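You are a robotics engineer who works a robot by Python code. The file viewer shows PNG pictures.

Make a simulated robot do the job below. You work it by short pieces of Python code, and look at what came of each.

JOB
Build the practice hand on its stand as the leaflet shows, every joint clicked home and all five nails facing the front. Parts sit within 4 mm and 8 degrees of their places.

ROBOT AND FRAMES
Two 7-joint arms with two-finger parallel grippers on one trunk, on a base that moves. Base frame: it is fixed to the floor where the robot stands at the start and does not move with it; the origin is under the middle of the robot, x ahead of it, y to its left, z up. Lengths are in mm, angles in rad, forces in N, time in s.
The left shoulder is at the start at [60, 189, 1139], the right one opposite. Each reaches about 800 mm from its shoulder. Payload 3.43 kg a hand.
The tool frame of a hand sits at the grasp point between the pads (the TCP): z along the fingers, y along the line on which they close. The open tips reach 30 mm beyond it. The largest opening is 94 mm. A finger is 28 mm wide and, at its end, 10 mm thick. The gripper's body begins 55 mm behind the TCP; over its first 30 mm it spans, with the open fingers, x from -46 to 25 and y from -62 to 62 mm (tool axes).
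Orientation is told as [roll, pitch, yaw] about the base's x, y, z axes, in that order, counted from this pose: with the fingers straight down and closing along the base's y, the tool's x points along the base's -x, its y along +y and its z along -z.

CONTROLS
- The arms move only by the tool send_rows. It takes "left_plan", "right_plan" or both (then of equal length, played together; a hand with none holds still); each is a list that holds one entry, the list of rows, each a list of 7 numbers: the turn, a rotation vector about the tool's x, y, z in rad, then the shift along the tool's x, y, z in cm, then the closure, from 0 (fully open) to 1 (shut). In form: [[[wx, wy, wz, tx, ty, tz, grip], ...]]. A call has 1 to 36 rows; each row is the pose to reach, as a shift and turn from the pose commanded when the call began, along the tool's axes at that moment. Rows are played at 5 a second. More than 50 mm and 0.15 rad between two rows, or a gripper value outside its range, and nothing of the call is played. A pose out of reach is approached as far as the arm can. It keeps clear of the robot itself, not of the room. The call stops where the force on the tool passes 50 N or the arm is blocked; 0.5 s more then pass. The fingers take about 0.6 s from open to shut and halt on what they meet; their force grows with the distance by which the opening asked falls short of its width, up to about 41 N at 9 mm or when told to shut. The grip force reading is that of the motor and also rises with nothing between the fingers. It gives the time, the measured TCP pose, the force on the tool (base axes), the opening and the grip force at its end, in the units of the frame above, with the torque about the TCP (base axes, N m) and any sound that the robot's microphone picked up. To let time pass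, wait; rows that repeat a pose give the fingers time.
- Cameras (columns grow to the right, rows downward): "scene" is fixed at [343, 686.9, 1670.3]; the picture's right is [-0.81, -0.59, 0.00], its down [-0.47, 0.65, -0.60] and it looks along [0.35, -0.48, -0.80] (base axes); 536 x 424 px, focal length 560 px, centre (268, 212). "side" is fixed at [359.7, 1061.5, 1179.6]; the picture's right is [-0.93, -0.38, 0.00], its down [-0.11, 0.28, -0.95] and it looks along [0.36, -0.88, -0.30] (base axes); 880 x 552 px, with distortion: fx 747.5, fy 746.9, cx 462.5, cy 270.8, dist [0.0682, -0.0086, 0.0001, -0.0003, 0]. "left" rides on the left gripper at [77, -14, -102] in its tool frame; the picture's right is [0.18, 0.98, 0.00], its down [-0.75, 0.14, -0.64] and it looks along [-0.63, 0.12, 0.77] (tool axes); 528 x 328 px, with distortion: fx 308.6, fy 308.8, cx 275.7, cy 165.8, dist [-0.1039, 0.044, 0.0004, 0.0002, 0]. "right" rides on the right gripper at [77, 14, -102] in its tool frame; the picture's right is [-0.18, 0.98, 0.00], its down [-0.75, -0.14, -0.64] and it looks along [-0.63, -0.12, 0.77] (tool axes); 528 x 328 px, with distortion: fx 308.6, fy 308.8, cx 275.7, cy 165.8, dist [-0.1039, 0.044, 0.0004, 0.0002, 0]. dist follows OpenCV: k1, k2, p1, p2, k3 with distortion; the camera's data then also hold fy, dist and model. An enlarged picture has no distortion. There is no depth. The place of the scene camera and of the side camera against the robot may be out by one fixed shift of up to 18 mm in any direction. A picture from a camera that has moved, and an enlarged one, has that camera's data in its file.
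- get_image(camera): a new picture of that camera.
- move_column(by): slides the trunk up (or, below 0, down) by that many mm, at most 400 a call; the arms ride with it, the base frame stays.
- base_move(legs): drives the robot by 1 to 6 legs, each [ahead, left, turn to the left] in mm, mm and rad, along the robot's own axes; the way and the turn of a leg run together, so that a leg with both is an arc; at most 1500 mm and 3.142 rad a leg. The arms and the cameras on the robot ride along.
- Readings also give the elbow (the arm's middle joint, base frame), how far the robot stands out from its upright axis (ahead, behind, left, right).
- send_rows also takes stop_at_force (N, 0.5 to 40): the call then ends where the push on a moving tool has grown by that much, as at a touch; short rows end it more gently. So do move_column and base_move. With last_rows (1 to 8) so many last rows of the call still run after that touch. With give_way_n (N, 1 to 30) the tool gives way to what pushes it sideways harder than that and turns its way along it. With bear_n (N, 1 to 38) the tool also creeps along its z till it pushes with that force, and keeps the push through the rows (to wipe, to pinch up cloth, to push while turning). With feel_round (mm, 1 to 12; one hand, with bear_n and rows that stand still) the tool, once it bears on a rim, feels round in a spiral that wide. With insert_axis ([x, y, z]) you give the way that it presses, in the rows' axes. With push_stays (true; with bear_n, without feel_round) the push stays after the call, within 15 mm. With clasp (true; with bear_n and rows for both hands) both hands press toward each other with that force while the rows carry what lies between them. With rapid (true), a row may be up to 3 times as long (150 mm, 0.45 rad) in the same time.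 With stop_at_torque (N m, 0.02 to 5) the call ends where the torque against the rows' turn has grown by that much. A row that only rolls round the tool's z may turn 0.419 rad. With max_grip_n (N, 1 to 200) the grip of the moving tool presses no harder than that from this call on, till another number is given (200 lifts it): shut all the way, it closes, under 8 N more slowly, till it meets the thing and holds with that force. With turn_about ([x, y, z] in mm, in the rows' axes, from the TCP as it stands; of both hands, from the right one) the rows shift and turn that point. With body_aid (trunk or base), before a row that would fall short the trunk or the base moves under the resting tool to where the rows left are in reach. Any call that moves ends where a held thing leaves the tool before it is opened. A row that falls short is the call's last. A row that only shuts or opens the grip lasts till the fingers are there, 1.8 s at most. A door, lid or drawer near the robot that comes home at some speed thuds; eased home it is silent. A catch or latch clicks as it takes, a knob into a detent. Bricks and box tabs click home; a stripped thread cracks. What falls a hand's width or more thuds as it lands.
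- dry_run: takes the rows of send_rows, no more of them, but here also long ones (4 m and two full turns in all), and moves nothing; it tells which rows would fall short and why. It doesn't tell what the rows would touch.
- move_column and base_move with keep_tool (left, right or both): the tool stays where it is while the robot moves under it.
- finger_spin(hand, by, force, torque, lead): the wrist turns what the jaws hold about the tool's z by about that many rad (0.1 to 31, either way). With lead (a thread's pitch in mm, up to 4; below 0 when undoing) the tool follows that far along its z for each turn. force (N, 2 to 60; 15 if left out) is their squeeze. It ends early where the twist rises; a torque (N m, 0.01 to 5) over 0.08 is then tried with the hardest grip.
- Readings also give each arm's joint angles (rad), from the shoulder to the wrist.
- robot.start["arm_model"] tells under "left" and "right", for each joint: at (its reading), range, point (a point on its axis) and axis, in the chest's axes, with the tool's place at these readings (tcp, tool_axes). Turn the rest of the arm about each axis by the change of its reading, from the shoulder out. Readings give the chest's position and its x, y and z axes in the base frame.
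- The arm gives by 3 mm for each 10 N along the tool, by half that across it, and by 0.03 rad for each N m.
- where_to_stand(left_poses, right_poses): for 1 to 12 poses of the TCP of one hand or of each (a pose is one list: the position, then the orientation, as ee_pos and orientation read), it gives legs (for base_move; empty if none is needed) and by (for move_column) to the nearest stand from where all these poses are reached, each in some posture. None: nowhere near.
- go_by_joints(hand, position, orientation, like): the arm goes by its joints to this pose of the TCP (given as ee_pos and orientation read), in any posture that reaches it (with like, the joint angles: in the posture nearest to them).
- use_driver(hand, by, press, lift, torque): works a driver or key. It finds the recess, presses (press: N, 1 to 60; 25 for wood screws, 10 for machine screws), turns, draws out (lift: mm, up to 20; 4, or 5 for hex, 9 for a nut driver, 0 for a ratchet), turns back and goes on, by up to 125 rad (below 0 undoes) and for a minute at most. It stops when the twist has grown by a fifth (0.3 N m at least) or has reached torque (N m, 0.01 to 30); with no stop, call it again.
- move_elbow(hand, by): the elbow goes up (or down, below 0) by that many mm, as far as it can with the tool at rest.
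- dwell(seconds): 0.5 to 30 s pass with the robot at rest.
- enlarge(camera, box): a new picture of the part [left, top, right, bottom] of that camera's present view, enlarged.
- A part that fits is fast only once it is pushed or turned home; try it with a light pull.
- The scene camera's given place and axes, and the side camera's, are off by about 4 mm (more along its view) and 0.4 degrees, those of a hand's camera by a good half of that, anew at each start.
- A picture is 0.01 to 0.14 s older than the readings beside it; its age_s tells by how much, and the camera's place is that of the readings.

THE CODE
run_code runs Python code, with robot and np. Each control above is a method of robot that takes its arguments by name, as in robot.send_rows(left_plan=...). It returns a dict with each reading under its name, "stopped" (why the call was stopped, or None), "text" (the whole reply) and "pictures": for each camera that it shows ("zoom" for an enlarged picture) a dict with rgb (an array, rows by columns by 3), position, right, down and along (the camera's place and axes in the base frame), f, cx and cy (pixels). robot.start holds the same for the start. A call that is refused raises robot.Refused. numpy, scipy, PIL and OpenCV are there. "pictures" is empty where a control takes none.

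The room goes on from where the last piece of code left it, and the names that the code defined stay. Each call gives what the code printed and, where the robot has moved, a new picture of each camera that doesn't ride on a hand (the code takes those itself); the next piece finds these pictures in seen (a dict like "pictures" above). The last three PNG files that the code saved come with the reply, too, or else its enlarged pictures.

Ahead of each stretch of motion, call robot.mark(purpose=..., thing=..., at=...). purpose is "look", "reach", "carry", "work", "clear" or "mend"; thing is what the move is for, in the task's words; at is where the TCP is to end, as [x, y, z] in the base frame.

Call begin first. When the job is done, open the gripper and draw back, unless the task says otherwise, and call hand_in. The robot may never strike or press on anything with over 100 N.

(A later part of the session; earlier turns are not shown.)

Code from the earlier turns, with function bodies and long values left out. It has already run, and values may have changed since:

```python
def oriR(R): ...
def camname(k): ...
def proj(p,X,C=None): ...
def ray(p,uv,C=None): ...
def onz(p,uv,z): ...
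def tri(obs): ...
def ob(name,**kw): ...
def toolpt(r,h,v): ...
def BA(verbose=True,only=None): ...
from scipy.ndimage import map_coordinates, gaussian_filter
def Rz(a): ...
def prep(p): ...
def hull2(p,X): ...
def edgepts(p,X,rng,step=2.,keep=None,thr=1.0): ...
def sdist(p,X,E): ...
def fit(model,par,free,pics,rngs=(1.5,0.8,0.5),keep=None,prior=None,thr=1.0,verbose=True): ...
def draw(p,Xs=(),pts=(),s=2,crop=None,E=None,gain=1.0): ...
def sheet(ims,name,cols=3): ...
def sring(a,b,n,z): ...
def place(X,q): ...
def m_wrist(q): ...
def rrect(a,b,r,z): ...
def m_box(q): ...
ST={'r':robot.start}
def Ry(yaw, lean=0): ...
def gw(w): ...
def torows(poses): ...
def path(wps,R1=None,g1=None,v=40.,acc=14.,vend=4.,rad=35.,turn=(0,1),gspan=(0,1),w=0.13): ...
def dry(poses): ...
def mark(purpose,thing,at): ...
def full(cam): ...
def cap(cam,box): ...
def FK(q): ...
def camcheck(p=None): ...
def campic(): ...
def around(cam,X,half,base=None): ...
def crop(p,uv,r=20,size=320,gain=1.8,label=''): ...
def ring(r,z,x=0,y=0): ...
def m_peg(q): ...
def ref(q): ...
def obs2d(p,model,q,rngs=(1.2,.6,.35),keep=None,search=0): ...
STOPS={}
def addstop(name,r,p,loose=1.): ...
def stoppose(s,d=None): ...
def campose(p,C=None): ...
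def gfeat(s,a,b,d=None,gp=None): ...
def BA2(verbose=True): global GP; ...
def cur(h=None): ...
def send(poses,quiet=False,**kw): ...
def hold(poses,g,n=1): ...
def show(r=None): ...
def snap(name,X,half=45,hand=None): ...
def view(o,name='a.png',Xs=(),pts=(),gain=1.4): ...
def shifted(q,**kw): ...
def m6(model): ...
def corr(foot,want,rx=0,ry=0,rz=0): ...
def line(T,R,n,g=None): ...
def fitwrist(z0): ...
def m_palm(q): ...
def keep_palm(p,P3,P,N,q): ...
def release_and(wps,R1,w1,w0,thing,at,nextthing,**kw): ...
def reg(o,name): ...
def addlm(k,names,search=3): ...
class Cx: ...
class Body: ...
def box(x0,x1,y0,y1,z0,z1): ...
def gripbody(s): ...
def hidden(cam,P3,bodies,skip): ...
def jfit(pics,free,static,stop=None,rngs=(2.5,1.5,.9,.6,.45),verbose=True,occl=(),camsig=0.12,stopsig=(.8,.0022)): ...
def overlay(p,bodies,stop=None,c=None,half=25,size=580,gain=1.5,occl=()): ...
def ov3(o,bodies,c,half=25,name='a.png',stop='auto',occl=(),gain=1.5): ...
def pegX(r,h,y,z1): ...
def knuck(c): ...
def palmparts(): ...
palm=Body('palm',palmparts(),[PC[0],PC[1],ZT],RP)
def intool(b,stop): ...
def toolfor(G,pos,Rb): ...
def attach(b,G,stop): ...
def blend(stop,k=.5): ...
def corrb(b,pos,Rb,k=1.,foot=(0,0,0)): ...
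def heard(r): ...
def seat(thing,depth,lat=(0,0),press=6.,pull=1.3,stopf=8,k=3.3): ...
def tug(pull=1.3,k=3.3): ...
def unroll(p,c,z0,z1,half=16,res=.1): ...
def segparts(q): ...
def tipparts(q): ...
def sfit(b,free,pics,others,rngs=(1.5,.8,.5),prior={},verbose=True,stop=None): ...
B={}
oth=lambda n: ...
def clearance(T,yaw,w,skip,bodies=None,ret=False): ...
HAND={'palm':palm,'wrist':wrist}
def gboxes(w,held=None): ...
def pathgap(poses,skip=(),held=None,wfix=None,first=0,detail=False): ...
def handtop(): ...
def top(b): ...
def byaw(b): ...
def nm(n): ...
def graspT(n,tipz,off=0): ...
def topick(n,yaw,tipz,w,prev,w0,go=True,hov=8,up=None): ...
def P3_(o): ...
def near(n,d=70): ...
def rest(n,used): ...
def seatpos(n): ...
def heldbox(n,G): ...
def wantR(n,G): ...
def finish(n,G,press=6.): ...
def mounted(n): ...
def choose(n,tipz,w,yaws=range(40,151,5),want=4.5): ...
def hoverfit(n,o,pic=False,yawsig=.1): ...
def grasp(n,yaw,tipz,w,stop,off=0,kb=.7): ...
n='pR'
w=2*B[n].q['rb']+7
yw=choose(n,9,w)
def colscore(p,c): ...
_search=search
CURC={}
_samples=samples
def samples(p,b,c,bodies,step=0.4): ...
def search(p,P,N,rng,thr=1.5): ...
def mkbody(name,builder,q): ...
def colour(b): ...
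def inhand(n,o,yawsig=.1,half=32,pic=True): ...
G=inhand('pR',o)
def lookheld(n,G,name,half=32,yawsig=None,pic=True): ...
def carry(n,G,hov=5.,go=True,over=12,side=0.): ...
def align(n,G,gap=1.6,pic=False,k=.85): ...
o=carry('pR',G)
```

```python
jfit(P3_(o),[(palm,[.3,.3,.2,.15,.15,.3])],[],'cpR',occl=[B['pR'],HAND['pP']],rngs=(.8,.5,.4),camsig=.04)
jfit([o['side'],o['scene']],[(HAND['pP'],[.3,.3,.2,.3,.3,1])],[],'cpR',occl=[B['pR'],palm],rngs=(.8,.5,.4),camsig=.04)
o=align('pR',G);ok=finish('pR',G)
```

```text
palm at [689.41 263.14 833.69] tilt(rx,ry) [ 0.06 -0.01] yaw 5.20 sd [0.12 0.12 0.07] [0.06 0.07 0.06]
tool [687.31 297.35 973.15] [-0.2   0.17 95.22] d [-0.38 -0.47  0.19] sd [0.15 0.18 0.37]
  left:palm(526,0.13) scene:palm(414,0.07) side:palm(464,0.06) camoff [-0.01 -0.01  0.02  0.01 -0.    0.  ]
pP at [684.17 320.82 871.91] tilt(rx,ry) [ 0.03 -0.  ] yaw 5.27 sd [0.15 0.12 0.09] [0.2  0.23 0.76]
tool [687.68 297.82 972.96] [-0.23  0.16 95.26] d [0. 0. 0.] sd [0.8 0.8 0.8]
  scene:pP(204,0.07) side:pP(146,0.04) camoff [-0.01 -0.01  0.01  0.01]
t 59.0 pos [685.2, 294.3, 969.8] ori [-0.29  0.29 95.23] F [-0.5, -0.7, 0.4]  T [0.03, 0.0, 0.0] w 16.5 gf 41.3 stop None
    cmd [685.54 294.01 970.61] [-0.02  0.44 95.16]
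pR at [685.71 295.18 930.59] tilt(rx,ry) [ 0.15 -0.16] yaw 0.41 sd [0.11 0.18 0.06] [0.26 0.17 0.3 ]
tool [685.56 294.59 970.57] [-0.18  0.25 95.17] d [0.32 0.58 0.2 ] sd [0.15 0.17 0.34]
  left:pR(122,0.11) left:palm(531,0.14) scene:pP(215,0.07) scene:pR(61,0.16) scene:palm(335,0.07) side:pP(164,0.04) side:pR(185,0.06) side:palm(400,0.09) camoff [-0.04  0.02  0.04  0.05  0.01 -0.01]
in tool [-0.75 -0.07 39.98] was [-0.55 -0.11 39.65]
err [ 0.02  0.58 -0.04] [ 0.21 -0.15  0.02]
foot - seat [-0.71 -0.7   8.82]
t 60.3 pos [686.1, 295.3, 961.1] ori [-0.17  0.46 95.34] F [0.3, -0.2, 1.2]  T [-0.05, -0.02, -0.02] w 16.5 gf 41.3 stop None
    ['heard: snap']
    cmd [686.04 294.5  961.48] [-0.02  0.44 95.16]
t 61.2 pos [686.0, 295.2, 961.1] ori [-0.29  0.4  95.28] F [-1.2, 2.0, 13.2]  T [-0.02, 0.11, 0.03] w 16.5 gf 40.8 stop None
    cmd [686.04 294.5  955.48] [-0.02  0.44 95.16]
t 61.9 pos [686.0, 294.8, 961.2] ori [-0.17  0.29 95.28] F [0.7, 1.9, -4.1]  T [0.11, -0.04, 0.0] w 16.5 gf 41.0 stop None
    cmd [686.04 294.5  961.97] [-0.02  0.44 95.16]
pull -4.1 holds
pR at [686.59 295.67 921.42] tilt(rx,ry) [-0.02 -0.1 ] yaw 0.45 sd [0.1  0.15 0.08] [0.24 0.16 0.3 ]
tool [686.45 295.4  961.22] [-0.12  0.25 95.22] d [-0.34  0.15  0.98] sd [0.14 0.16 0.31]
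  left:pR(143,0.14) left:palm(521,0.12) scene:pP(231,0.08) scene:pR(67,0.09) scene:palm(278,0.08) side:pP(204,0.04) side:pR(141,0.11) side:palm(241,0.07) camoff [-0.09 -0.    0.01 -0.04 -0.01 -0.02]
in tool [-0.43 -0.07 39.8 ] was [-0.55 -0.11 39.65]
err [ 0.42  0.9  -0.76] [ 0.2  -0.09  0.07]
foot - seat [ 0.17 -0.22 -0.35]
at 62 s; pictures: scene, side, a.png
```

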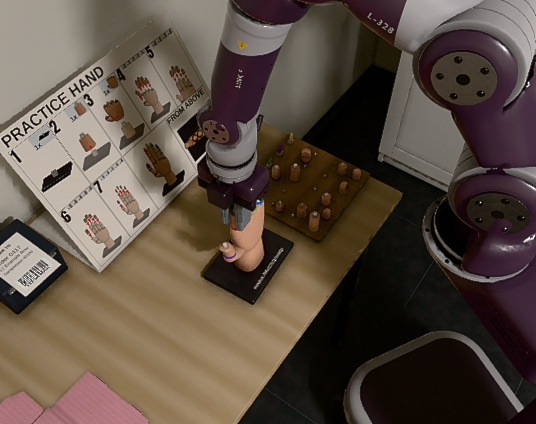

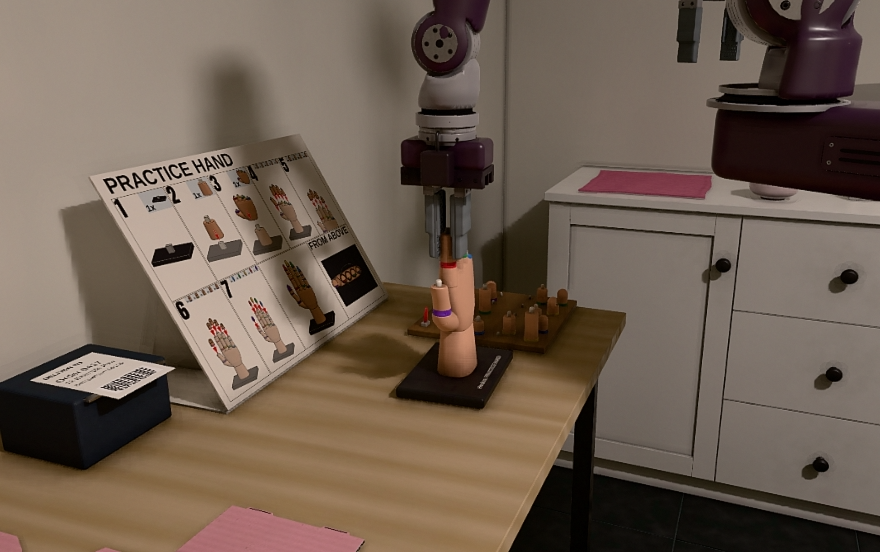

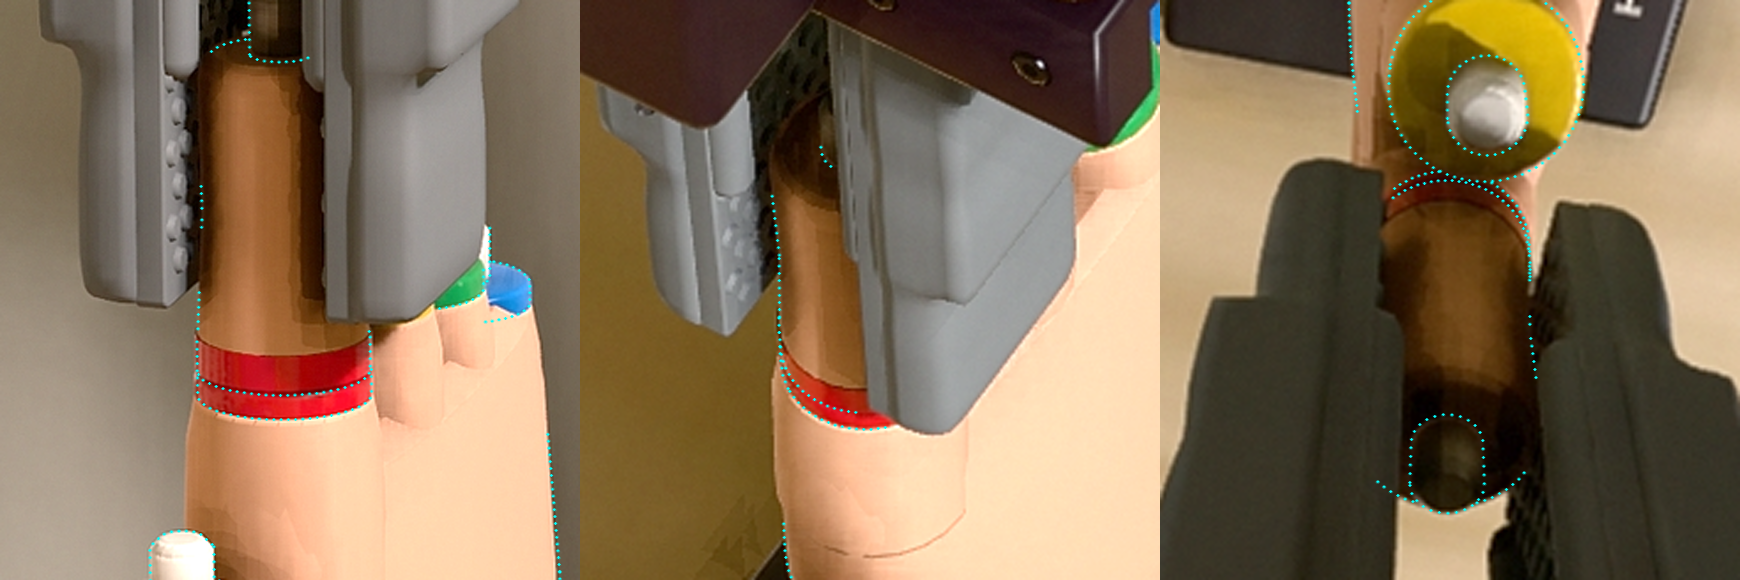

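```python
def topick(n,yaw,tipz,w,prev,w0,go=True,hov=10,off=0):
    b=B[n];T=graspT(n,tipz,off);Th=np.array([T[0],T[1],top(b)+hov+30]);t,R=cur()
    X=np.concatenate([x.W(c.X) for x in HAND.values() for c in x.parts]);ht=X[X[:,1]<t[1]+16,2].max()
    zc=max(ht+14+30,t[2]+20);g0=ST['g'];ST['g']=gw(w0)
    yb=min(t[1]-25,195.);A=np.array([t[0],t[1],zc+6]);f=(t[1]-yb)/(t[1]-Th[1]);Bp=np.array([t[0]+(Th[0]-t[0])*f,yb,zc+6])
    if abs(yaw-95)>170: ST['rv']=np.array([0,0,-np.radians(yaw-byaw(palm)-90)])
    P=path([A,Bp,Th+[0,0,50],Th],Ry(yaw),gw(w),v=36,acc=11,vend=2.5,rad=[16,45,40],turn=(.25,.92),gspan=(.2,.6))
    gap=pathgap(P);ST['g']=g0;print(len(P),'rows, gap',gap)
    if not go or gap<2: print('not run');return P
    mark('clear',prev,A);send([(t,R,gw(w0))])
    mark('reach',nm(n),T);send(P)
    o=snap('k'+n,b.W([0,0,25]),50,hand=(b.W([0,0,20]),50));return o
def fetch(n,prev,tipz,w0=30,yaw=None,margin=7):
    global o,G
    w=2*B[n].q['rb']+margin;yw=choose(n,tipz,w) if yaw is None else yaw
    o=topick(n,yw,tipz,w,nm(prev),w0)
    if not isinstance(o,dict): return
    hoverfit(n,o)
    o=grasp(n,yw,tipz,w,'k'+n);G=inhand(n,o);blend('g'+n,.4)
mounted('pR')
fetch('pY','pR',12)
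```

```text
pY [(40, 1.8), (45, 2.1), (50, 2.9), (55, 4.0), (60, 4.8), (65, 5.3), (70, 5.6), (75, 5.5), (80, 5.2), (85, 4.6), (90, 3.6), (95, 2.4), (100, 1.7), (105, 1.8), (110, 2.6), (115, 3.9), (120, 5.2), (125, 3.2), (130, 1.5), (135, 0.4), (140, 0.1), (145, 0.9), (150, 2.0)]
gaps 5.7pR 5.7pR 8.4pR 19.0pR 33.4pR 54.7palm 51.7palm 51.1palm 59.1palm 48.9pY 30.6pY 19.4pY 15.1pY
13 rows, gap 5.7
t 63.0 pos [685.8, 295.2, 960.9] ori [-0.11  0.29 95.28] F [-1.1, 0.0, 0.4] [-0.08, 0.14, -0.08] T [-0.04, -0.03, 0.01] w 30.6 gf 0.1 stop None
    cmd [686.25 294.95 962.34] [-0.02  0.44 95.16]
t 66.0 pos [632.4, 131.0, 859.9] ori [-0.17  0.11 85.2 ] F [-0.5, 0.4, -0.2]  T [0.02, -0.01, -0.02] w 27.7 gf 0.0 stop None
    cmd [632.81 131.72 859.61] [ 0.  0. 85.]
pY at [632.82 131.67 771.28] tilt(rx,ry) [ 0.01 -0.01] yaw 0.00 sd [0.04 0.07 0.04] [0.05 0.04 0.1 ]
tool [633.17 131.   859.93] [-0.07  0.08 85.18] d [0.59 0.21 0.68] sd [0.16 0.2  0.29]
  left:mY(227,0.06) left:pY(263,0.06) scene:mY(163,0.05) scene:pY(258,0.05) side:mR(91,0.05) side:mY(230,0.04) side:pY(319,0.03) camoff [ 0.04 -0.04 -0.01  0.02  0.02 -0.01]
moved [ 0.01 -0.05 -0.01]
err [ 0.36 -0.71  0.32] [-0.08 -0.06  0.18]
clear (4.5, 'mY')
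t 67.7 pos [632.4, 132.6, 811.2] ori [-0.17  0.11 85.2 ] F [0.3, 0.0, -0.2]  T [0.04, 0.02, 0.02] w 27.7 gf 0.1 stop None
    cmd [632.82 131.67 813.28] [ 0.  0. 85.]
t 68.2 pos [632.4, 132.3, 811.3] ori [-0.17  0.11 85.2 ] F [-0.4, -0.3, -0.7] [-0.04, 0.09, 0.31] T [0.01, -0.02, -0.01] w 17.1 gf 41.1 stop None
    cmd [632.82 131.67 813.28] [ 0.  0. 85.]
pY at [633.97 131.17 771.47] tilt(rx,ry) [ 0.24 -0.02] yaw 0.00 sd [0.07 0.09 0.08] [0.18 0.12 0.1 ]
tool [633.83 131.19 811.5 ] [-0.05  0.1  85.12] d [ 0.51 -0.6   0.41] sd [0.13 0.16 0.25]
  left:mY(245,0.05) left:pY(161,0.05) scene:mY(54,0.10) scene:pY(85,0.10) side:mY(121,0.04) side:pY(172,0.06) camoff [ 0.02 -0.09 -0.08  0.03  0.01  0.  ]
in tool [-0.06 -0.1  40.04] tilt [ 0.34 -0.05]
err [ 1.02 -0.48 -1.78] [-0.1  -0.04  0.12]
at 68 s; pictures: scene, side, a.png
```

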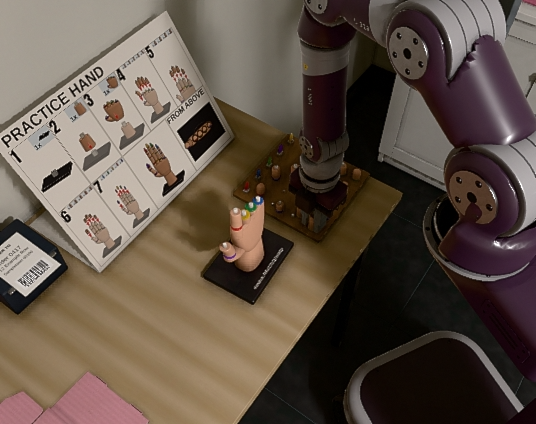

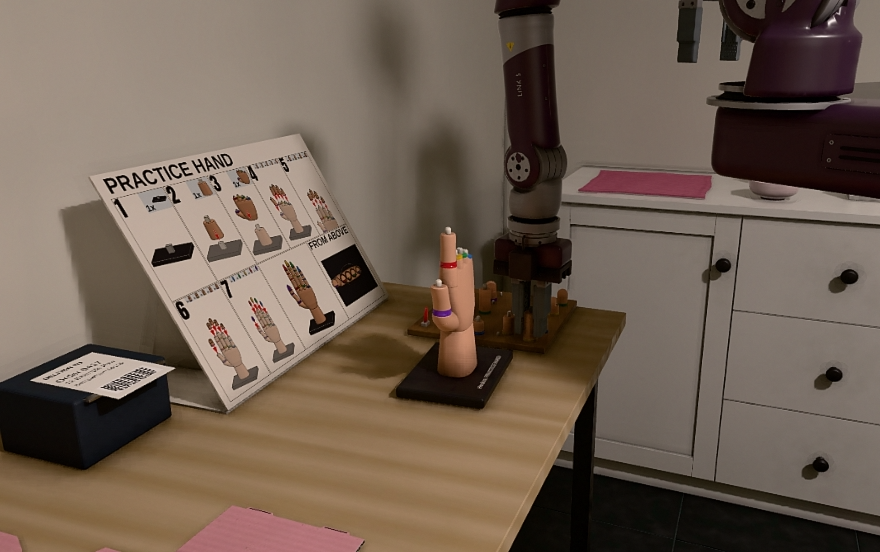

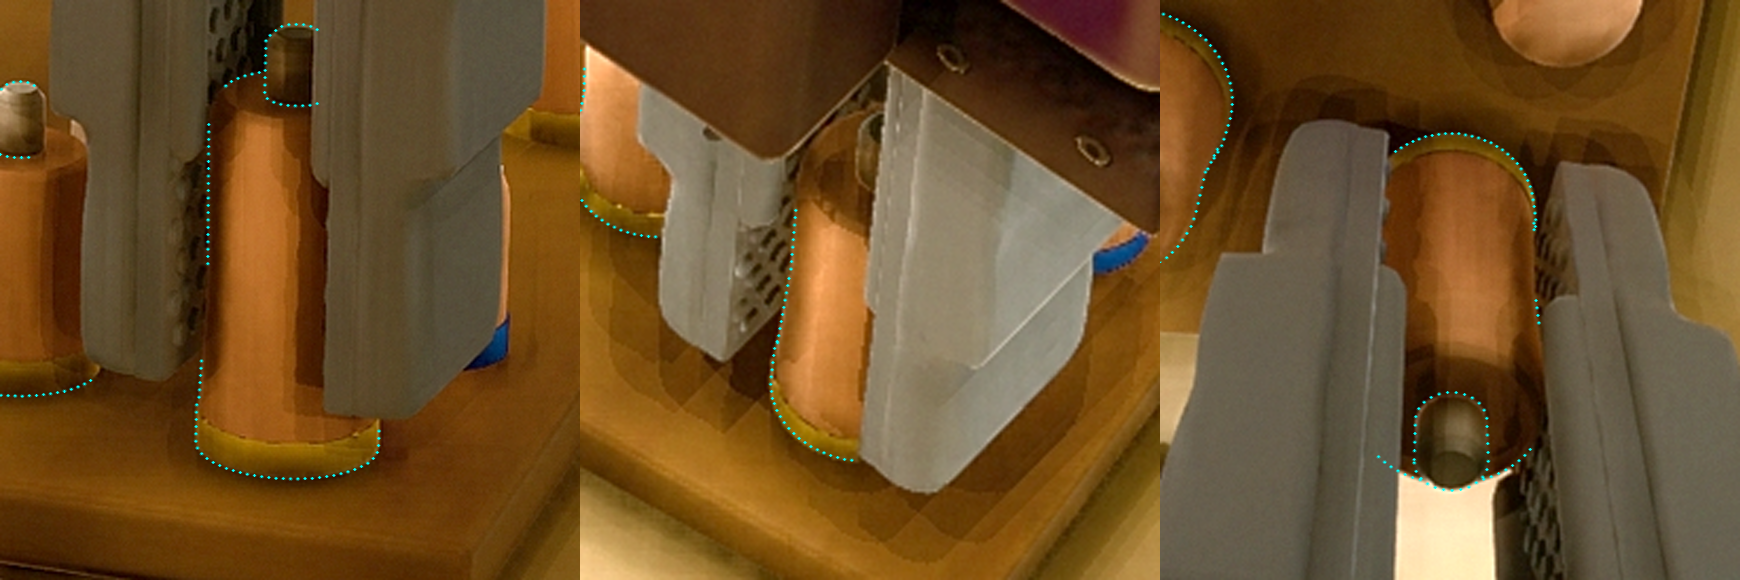

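```python
def align(n,G,gap=1.6,pic=False,k=.35,frm='c'):
    b=B[n];f,pt=seatpos(n);Rb=wantR(n,G) if (n[0]=='t' or n=='pP') else Rz(np.radians(byaw(b)))
    err=stoppose(STOPS[frm+n])[0]-cur()[0]
    aim=pt+[0,0,gap];aim[:2]+=k*np.clip(err[:2],-2.5,2.5)
    T,R=corrb(b,aim,Rb,.5);mark('carry',nm(n),T-[0,0,gap+7.3]);send(line(T,R,2))
    return lookheld(n,G,'a'+n,pic=pic)
def finish(n,G,press=5.5):
    b=B[n];f,pt=seatpos(n);e=b.t-f
    if np.linalg.norm(e[:2])>1.5: print('too far off');return False
    ok=seat(nm(n),e[2],lat=-.8*e[:2],press=press,k=2.7,pull=1.0)
    o=lookheld(n,G,'i'+n);return ok
def put(n,side):
    global o,ok
    ok=False;o=carry(n,G,side=side)
    if o is None: return
    f,pt=seatpos(n)
    if np.linalg.norm((B[n].t-f)[:2])>8: print('check');return
    o=align(n,G);ok=finish(n,G)
put('pY',-3.5)
```

```text
gaps 9.1mY 9.1mY 16.6mY 32.6mY 57.4mY 49.8palm 44.8palm 41.5palm 33.3palm 23.6pR 9.3pR 5.0pR 4.9pR
13 rows 4.9
t 71.4 pos [689.3, 270.5, 977.4] ori [ 0.   -0.06 95.  ] F [-0.3, -0.2, 0.8]  T [-0.03, -0.01, -0.04] w 17.1 gf 40.7 stop None
    cmd [688.57 270.69 978.04] [-0.05  0.34 95.2 ]
pY at [688.37 270.55 939.01] tilt(rx,ry) [0.47 0.  ] yaw 9.87 sd [0.08 0.1  0.06] [0.2  0.14 0.3 ]
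tool [688.28 270.51 978.96] [ 0.   -0.08 95.03] d [-0.55  0.2   1.05] sd [0.15 0.18 0.25]
  left:pR(37,0.19) left:pY(136,0.11) left:palm(584,0.11) scene:pR(248,0.08) scene:pY(74,0.06) scene:palm(391,0.09) side:pP(82,0.04) side:pR(296,0.04) side:pY(108,0.04) side:palm(328,0.05) camoff [-0.02  0.02  0.05 -0.03 -0.02 -0.02]
in tool [ 0.03 -0.09 39.95] was [-0.06 -0.1  40.04]
err [-0.28 -0.18  0.92] [ 0.41  0.09 -0.17]
foot - seat [-0.03 -3.47 13.3 ]
t 72.2 pos [689.3, 274.5, 972.5] ori [-0.17  0.4  94.94] F [-0.4, 0.0, -0.1]  T [-0.01, -0.01, 0.02] w 17.1 gf 41.2 stop None
    cmd [688.5  274.26 973.63] [-0.03  0.57 95.2 ]
pY at [688.92 274.31 932.88] tilt(rx,ry) [-0.03 -0.24] yaw 9.81 sd [0.08 0.1  0.06] [0.19 0.14 0.3 ]
tool [688.75 274.31 973.31] [-0.14  0.36 94.98] d [-0.61  0.6   0.23] sd [0.14 0.17 0.24]
  left:pR(56,0.27) left:pY(136,0.08) left:palm(525,0.11) scene:pP(69,0.04) scene:pR(247,0.07) scene:pY(40,0.05) scene:palm(343,0.08) side:pP(124,0.04) side:pR(297,0.04) side:pY(110,0.05) side:palm(311,0.07) camoff [-0.02  0.02  0.04  0.03 -0.01 -0.02]
in tool [-0.25 -0.07 40.42] was [-0.06 -0.1  40.04]
err [ 0.25  0.05 -0.33] [ 0.22 -0.08 -0.22]
foot - seat [0.52 0.29 7.18]
t 73.1 pos [687.9, 273.4, 966.9] ori [-0.17  0.4  94.82] F [-0.7, 0.1, 3.5]  T [-0.01, 0.02, 0.04] w 17.0 gf 41.2 stop None
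    cmd [688.09 274.02 966.15] [-0.03  0.57 95.2 ]
t 74.0 pos [689.3, 274.8, 966.3] ori [-0.34  0.34 95.05] F [1.7, -2.0, 14.2]  T [0.01, 0.12, 0.01] w 17.0 gf 40.5 stop None
    ['heard: snap']
    cmd [688.09 274.02 960.65] [-0.03  0.57 95.2 ]
t 74.6 pos [689.3, 274.7, 966.3] ori [-0.29  0.34 95.05] F [1.8, -0.9, -5.4]  T [0.07, -0.1, 0.03] w 17.0 gf 40.8 stop None
    cmd [688.09 274.02 967.51] [-0.03  0.57 95.2 ]
pull -5.4 holds
pY at [688.55 273.92 925.83] tilt(rx,ry) [ 0.05 -0.4 ] yaw 9.96 sd [0.12 0.18 0.07] [0.25 0.17 0.3 ]
tool [688.19 273.97 966.15] [-0.16  0.28 95.06] d [-0.51 -1.17 -0.23] sd [0.14 0.15 0.21]
  left:pR(83,0.23) left:pY(133,0.12) left:palm(542,0.11) scene:pP(107,0.05) scene:pR(253,0.10) scene:pY(30,0.06) scene:palm(303,0.10) side:pP(153,0.06) side:pR(297,0.05) side:pY(98,0.11) side:palm(256,0.09) camoff [ 0.09  0.09  0.1   0.16 -0.02  0.02]
in tool [-0.12 -0.24 40.33] was [-0.06 -0.1  40.04]
err [ 0.1  -0.05 -1.36] [ 0.3  -0.1  -0.13]
foot - seat [ 0.15 -0.1   0.12]
at 75 s; pictures: scene, side, a.png
```

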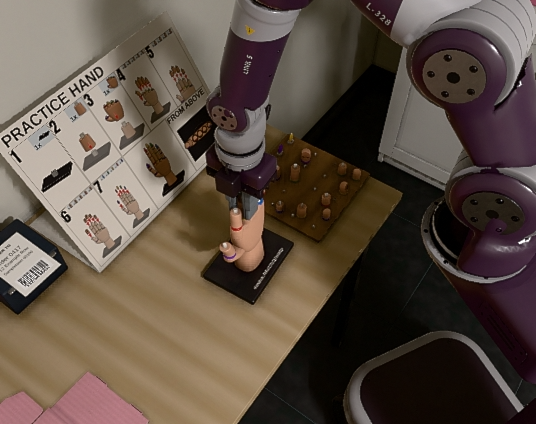

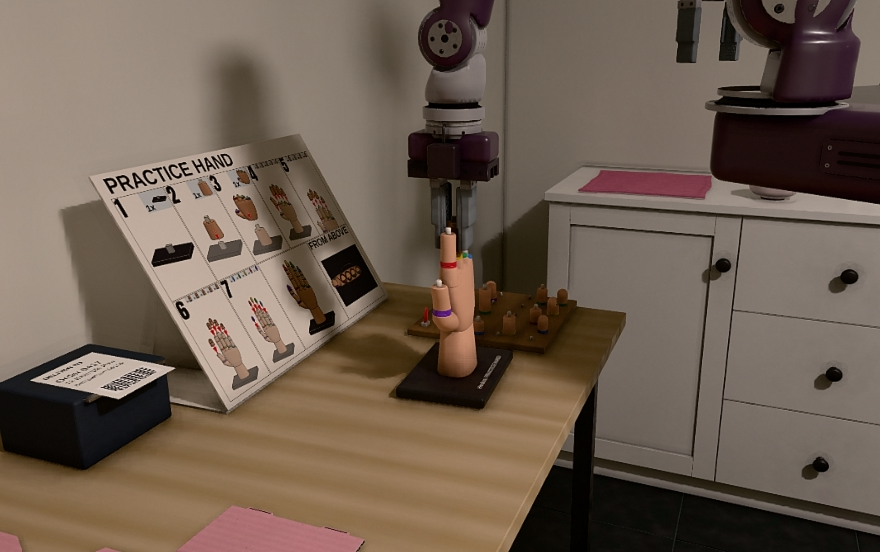

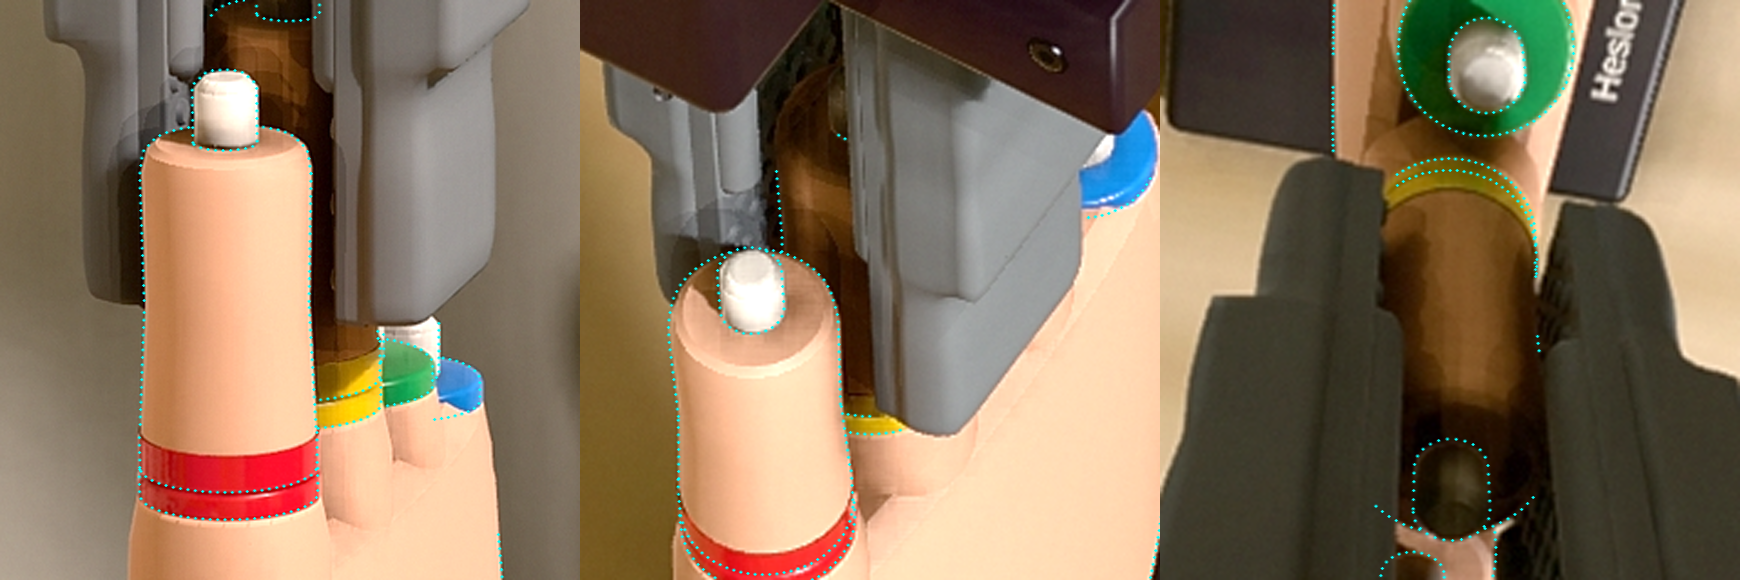

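```python
def align(n,G,gap=2.0,pic=False,k=.35,frm='c'):
    b=B[n];f,pt=seatpos(n);Rb=wantR(n,G) if (n[0]=='t' or n=='pP') else Rz(np.radians(byaw(b)))
    err=stoppose(STOPS[frm+n])[0]-cur()[0]
    aim=pt+[0,0,gap]+k*np.clip(err,-2.5,2.5)
    T,R=corrb(b,aim,Rb,.5);mark('carry',nm(n),T-[0,0,gap+7.3]);send(line(T,R,2))
    return lookheld(n,G,'a'+n,pic=pic)
def finish(n,G,press=5.5):
    b=B[n];f,pt=seatpos(n);e=b.t-f
    if np.linalg.norm(e[:2])>1.5: print('too far off');return False
    ok=seat(nm(n),e[2],lat=-.8*e[:2],press=press,k=2.75,pull=0.8)
    o=lookheld(n,G,'i'+n);return ok
mounted('pY')
fetch('pG','pY',10)
```

```text
pG [(40, 16.3), (45, 15.0), (50, 13.8), (55, 12.4), (60, 10.8), (65, 8.9), (70, 7.0), (75, 5.3), (80, 4.1), (85, 3.5), (90, 3.2), (95, 3.7), (100, 4.9), (105, 5.4), (110, 5.7), (115, 5.9), (120, 5.9), (125, 5.8), (130, 5.5), (135, 5.2), (140, 4.2), (145, 3.2), (150, 3.6)]
gaps 5.3pY 5.3pY 7.0pY 20.2pY 35.4pY 59.2pY 68.4palm 76.4palm 95.6palm 72.8pG 49.6pG 30.8pG 19.2pG 14.6pG
14 rows, gap 5.3
t 75.6 pos [686.7, 274.4, 966.5] ori [-0.29  0.34 95.05] F [-0.2, -0.3, -0.9] [0.98, -0.44, -0.68] T [0.0, 0.01, -0.03] w 30.1 gf 0.1 stop None
    cmd [688.14 274.   967.58] [-0.03  0.57 95.2 ]
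t 78.8 pos [728.8, 49.7, 855.8] ori [ 0.06 -0.23 99.81] F [0.1, -1.1, 0.2]  T [-0.01, -0.01, 0.0] w 25.3 gf 0.0 stop None
    cmd [730.97  52.34 856.78] [  0.   0. 100.]
pG at [730.98  52.4  771.4 ] tilt(rx,ry) [ 0.   -0.01] yaw -0.00 sd [0.06 0.08 0.04] [0.05 0.04 0.1 ]
tool [729.4   49.59 855.57] [ 0.02 -0.35 99.84] d [ 0.21 -0.41 -0.51] sd [0.16 0.22 0.27]
  left:pB(205,0.07) left:pG(277,0.06) scene:pB(248,0.07) scene:pG(285,0.07) side:pG(322,0.04) camoff [ 0.07  0.01 -0.   -0.07  0.    0.02]
moved [ 0.    0.06 -0.  ]
err [-1.58 -2.75 -1.2 ] [ 0.34  0.08 -0.16]
clear (4.8, 'pB')
t 80.4 pos [731.2, 55.6, 812.1] ori [-0.06 -0.11 99.81] F [-0.1, -0.3, -0.1]  T [-0.02, -0.01, 0.01] w 25.3 gf 0.1 stop None
    cmd [730.98  52.4  811.4 ] [  0.   0. 100.]
t 81.7 pos [730.9, 54.7, 812.7] ori [-0.17  0.4  99.81] F [-0.3, -0.1, -0.1] [0.09, 0.2, 0.56] T [-0.02, -0.01, 0.01] w 16.1 gf 41.0 stop None
    cmd [730.98  52.4  811.4 ] [  0.   0. 100.]
pG at [732.01  52.57 771.39] tilt(rx,ry) [-0.06  0.04] yaw -0.00 sd [0.1  0.1  0.09] [0.18 0.15 0.1 ]
tool [731.46  55.18 812.32] [-0.13  0.24 99.79] d [-0.12  0.03 -0.19] sd [0.13 0.2  0.25]
  left:pB(196,0.05) left:pG(158,0.07) scene:pB(251,0.07) scene:pG(97,0.10) side:pG(157,0.06) camoff [ 0.03 -0.04 -0.03 -0.06 -0.    0.  ]
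in tool [ 2.5  -0.01 40.94] tilt [ 0.19 -0.18]
err [0.48 2.78 0.92] [-0.21 -0.17 -0.21]
at 82 s; pictures: scene, side, a.png
```

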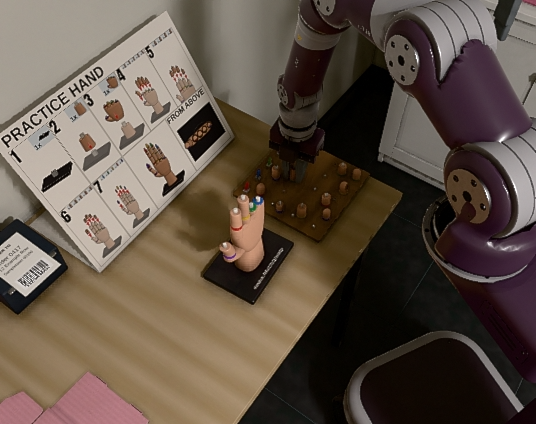

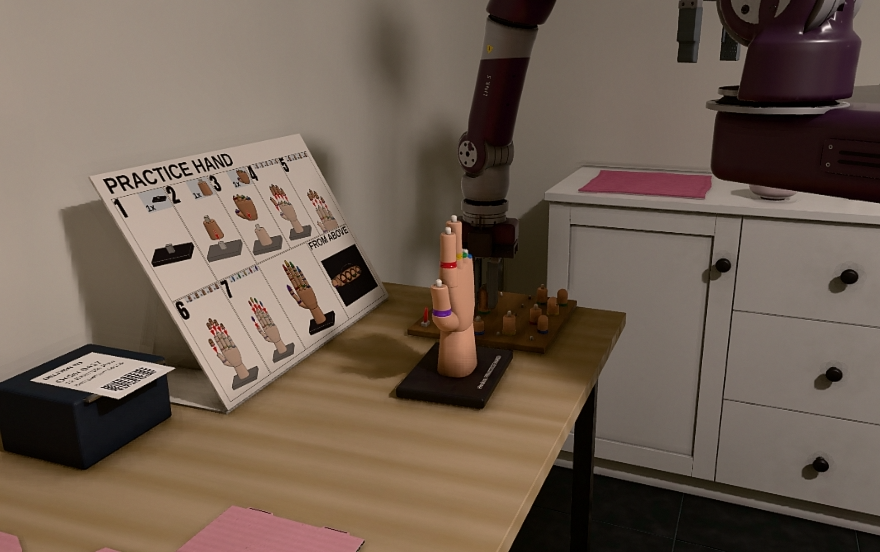

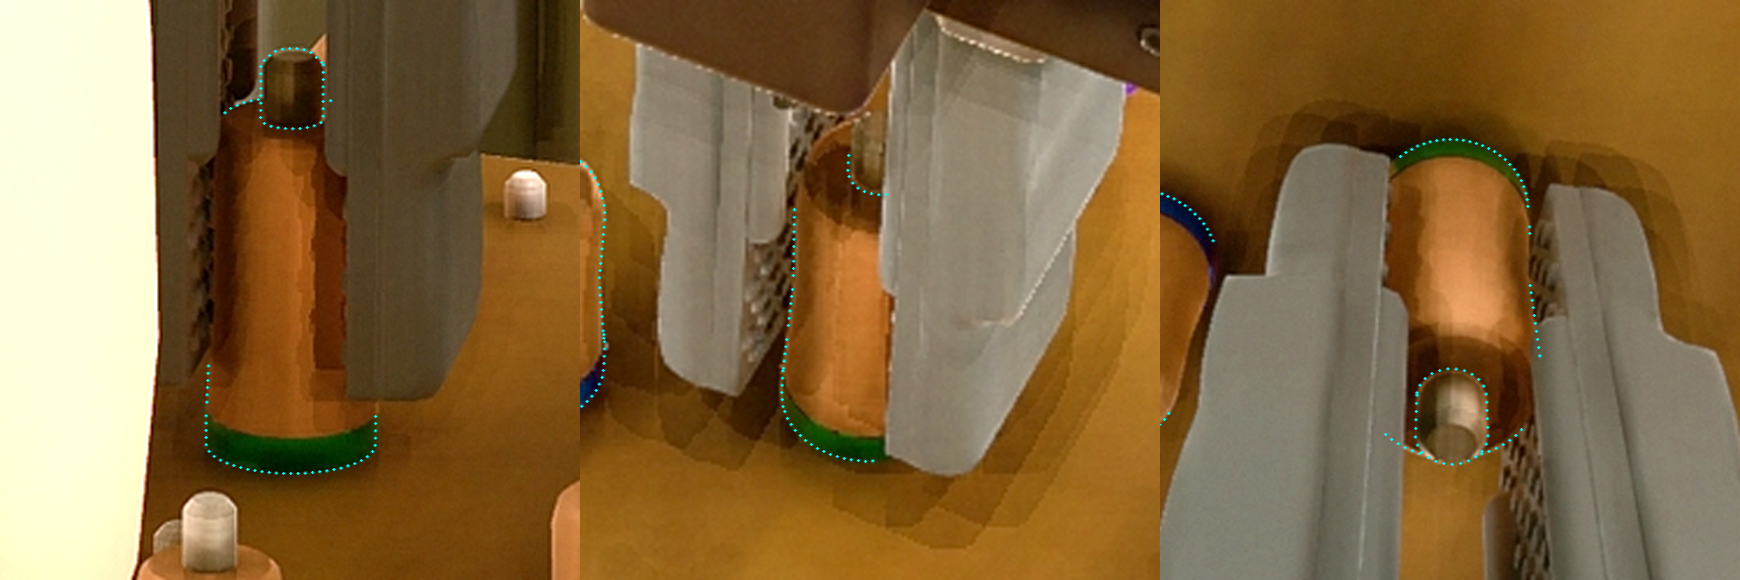

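```python
def align(n,G,gap=2.0,pic=False,k=.3,frm='c'):
    b=B[n];f,pt=seatpos(n);Rb=wantR(n,G) if (n[0]=='t' or n=='pP') else Rz(np.radians(byaw(b)))
    err=stoppose(STOPS[frm+n])[0]-cur()[0]
    aim=pt+[0,0,gap]+k*np.clip(err,-2.5,2.5)
    T,R=corrb(b,aim,Rb,.5);mark('carry',nm(n),T-[0,0,gap+7.3]);P=line(T,R,3);t=cur()[0];ex=palm.R[:,0]
    for i,u in((0,.8),(1,1.)): P[i]=(P[i][0]+ex*(((T-t)@ex)*u-(P[i][0]-t)@ex),P[i][1],P[i][2])
    send(P)
    return lookheld(n,G,'a'+n,pic=pic)
o=carry('pG',G,side=-5)
```

```text
gaps 9.1pB 9.8pB 15.9pB 33.0pB 57.3pB 82.1pB 64.4palm 49.6palm 38.3palm 23.8pY 7.0pY 3.6pY 3.4pY
13 rows 3.4
t 84.7 pos [691.5, 250.4, 974.1] ori [-0.29  0.34 95.4 ] F [-0.4, -0.3, -0.1]  T [0.02, 0.01, 0.05] w 16.1 gf 41.4 stop None
    cmd [690.48 249.7  974.97] [-0.18  0.19 95.2 ]
pG at [691.05 248.62 933.  ] tilt(rx,ry) [-0.06  0.07] yaw -4.32 sd [0.15 0.19 0.07] [0.27 0.22 0.3 ]
tool [690.8  251.1  973.98] [-0.33  0.27 95.47] d [-0.24  0.48 -0.06] sd [0.14 0.18 0.22]
  left:pG(107,0.13) left:pR(46,0.16) left:pY(96,0.14) left:palm(435,0.13) scene:pG(38,0.10) scene:pR(256,0.07) scene:pY(236,0.10) scene:palm(325,0.09) side:pG(88,0.08) side:pP(47,0.06) side:pR(298,0.04) side:pY(229,0.07) side:palm(257,0.08) camoff [-0.04 -0.    0.05 -0.04 -0.   -0.01]
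in tool [ 2.3   0.22 40.99] was [ 2.5  -0.01 40.94]
err [ 0.32  1.4  -0.99] [-0.07 -0.16  0.27]
foot - seat [ 0.65 -3.46 11.26]
at 85 s; pictures: scene, side, a.png
```

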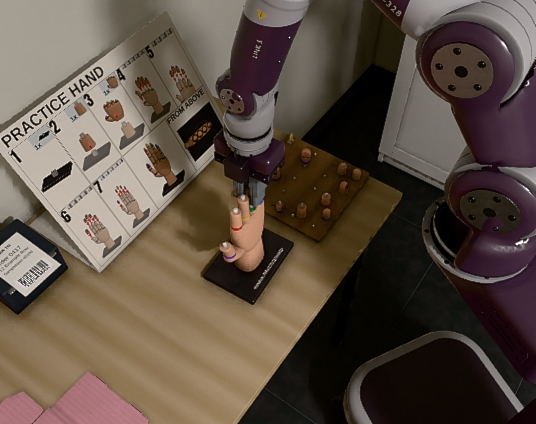

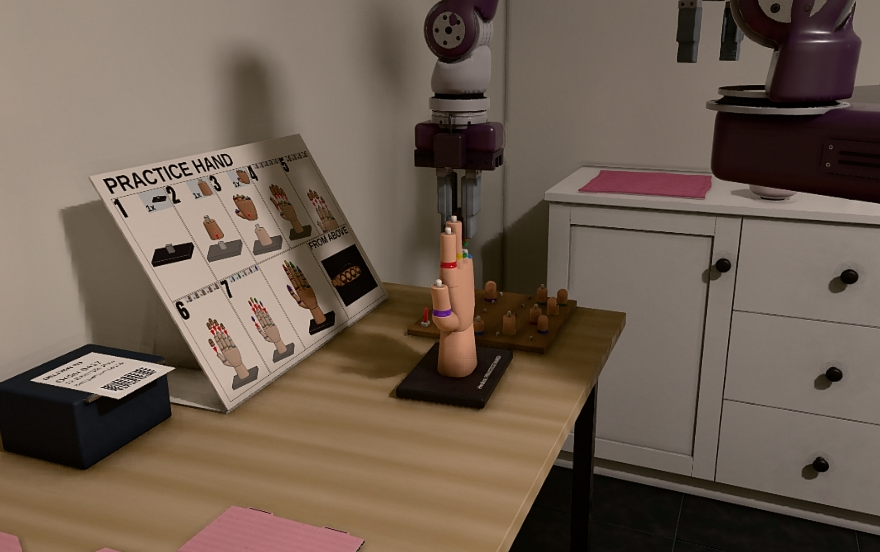

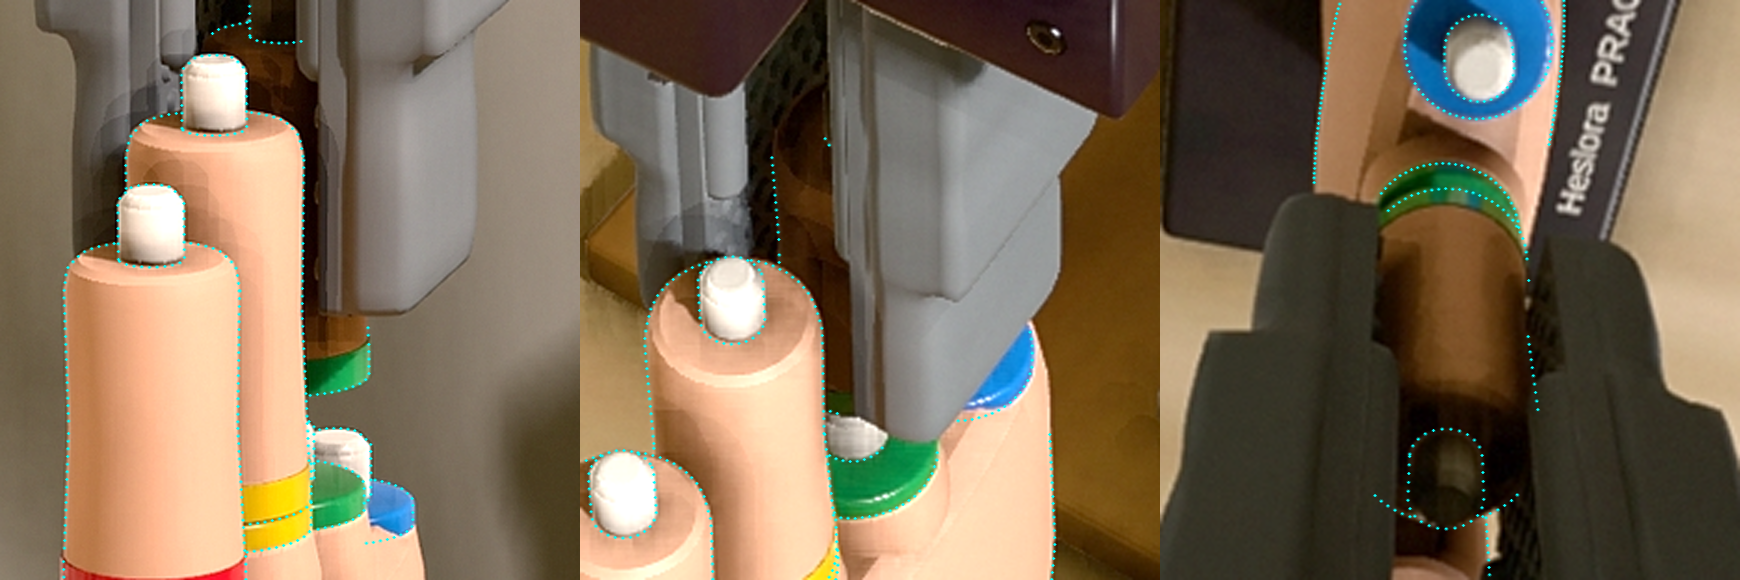

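```python
o=align('pG',G,k=.15);ok=finish('pG',G)
```

```text
t 85.6 pos [689.6, 254.7, 972.7] ori [-0.34  0.29 95.34] F [0.2, 0.2, 0.7]  T [0.0, 0.04, -0.01] w 16.1 gf 40.5 stop None
    cmd [689.85 253.35 972.86] [-0.21  0.16 95.2 ]
pG at [689.95 252.23 931.53] tilt(rx,ry) [-0.04  0.07] yaw -4.34 sd [0.13 0.22 0.07] [0.29 0.19 0.3 ]
tool [689.68 254.61 972.74] [-0.29  0.16 95.45] d [-0.34 -0.62 -0.59] sd [0.14 0.18 0.22]
  left:pG(108,0.11) left:pR(48,0.09) left:pY(79,0.19) left:palm(463,0.10) scene:pG(24,0.12) scene:pR(248,0.07) scene:pY(234,0.09) scene:palm(308,0.09) side:pG(87,0.07) side:pP(83,0.05) side:pR(293,0.03) side:pY(229,0.07) side:palm(261,0.07) camoff [-0.03 -0.01  0.07 -0.04 -0.01  0.02]
in tool [ 2.27  0.16 41.22] was [ 2.5  -0.01 40.94]
err [-0.17  1.26 -0.12] [ 0.   -0.07  0.26]
foot - seat [-0.45  0.16  9.79]
t 87.2 pos [690.1, 253.1, 964.0] ori [-0.23  0.17 95.4 ] F [0.1, -0.5, 0.7]  T [0.03, 0.07, 0.01] w 16.1 gf 41.2 stop stopped in row 4 (left hand): the force on the tool changed by as much as was asked; the commanded pose now lies on the row's line, as far along as the tool got
    ['heard: snap', "stopped in row 4 (left hand): the force on the tool changed by as much as was asked; the commanded pose now lies on the row's line, as far along as the tool got"]
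    cmd [690.1 253.1 964. ] [-0.21  0.16 95.2 ]
STOPPED on the way in
pG at [690.37 251.44 921.46] tilt(rx,ry) [-0.31  0.05] yaw -4.32 sd [0.12 0.2  0.09] [0.28 0.2  0.3 ]
tool [690.02 254.23 962.93] [-0.15  0.07 95.47] d [-0.09  0.2  -0.05] sd [0.15 0.17 0.23]
  left:pG(147,0.24) left:pR(12,0.14) left:pY(75,0.21) left:palm(437,0.09) scene:pG(5,0.11) scene:pR(259,0.08) scene:pY(235,0.10) scene:palm(266,0.09) side:pG(39,0.04) side:pP(142,0.06) side:pR(297,0.03) side:pY(220,0.05) side:palm(229,0.09) camoff [ 0.02 -0.05  0.15 -0.07 -0.   -0.  ]
in tool [ 2.76  0.02 41.47] was [ 2.5  -0.01 40.94]
err [-0.08  1.13 -1.07] [0.08 0.07 0.28]
foot - seat [-0.03 -0.63 -0.28]
at 87 s; pictures: scene, side, a.png
```

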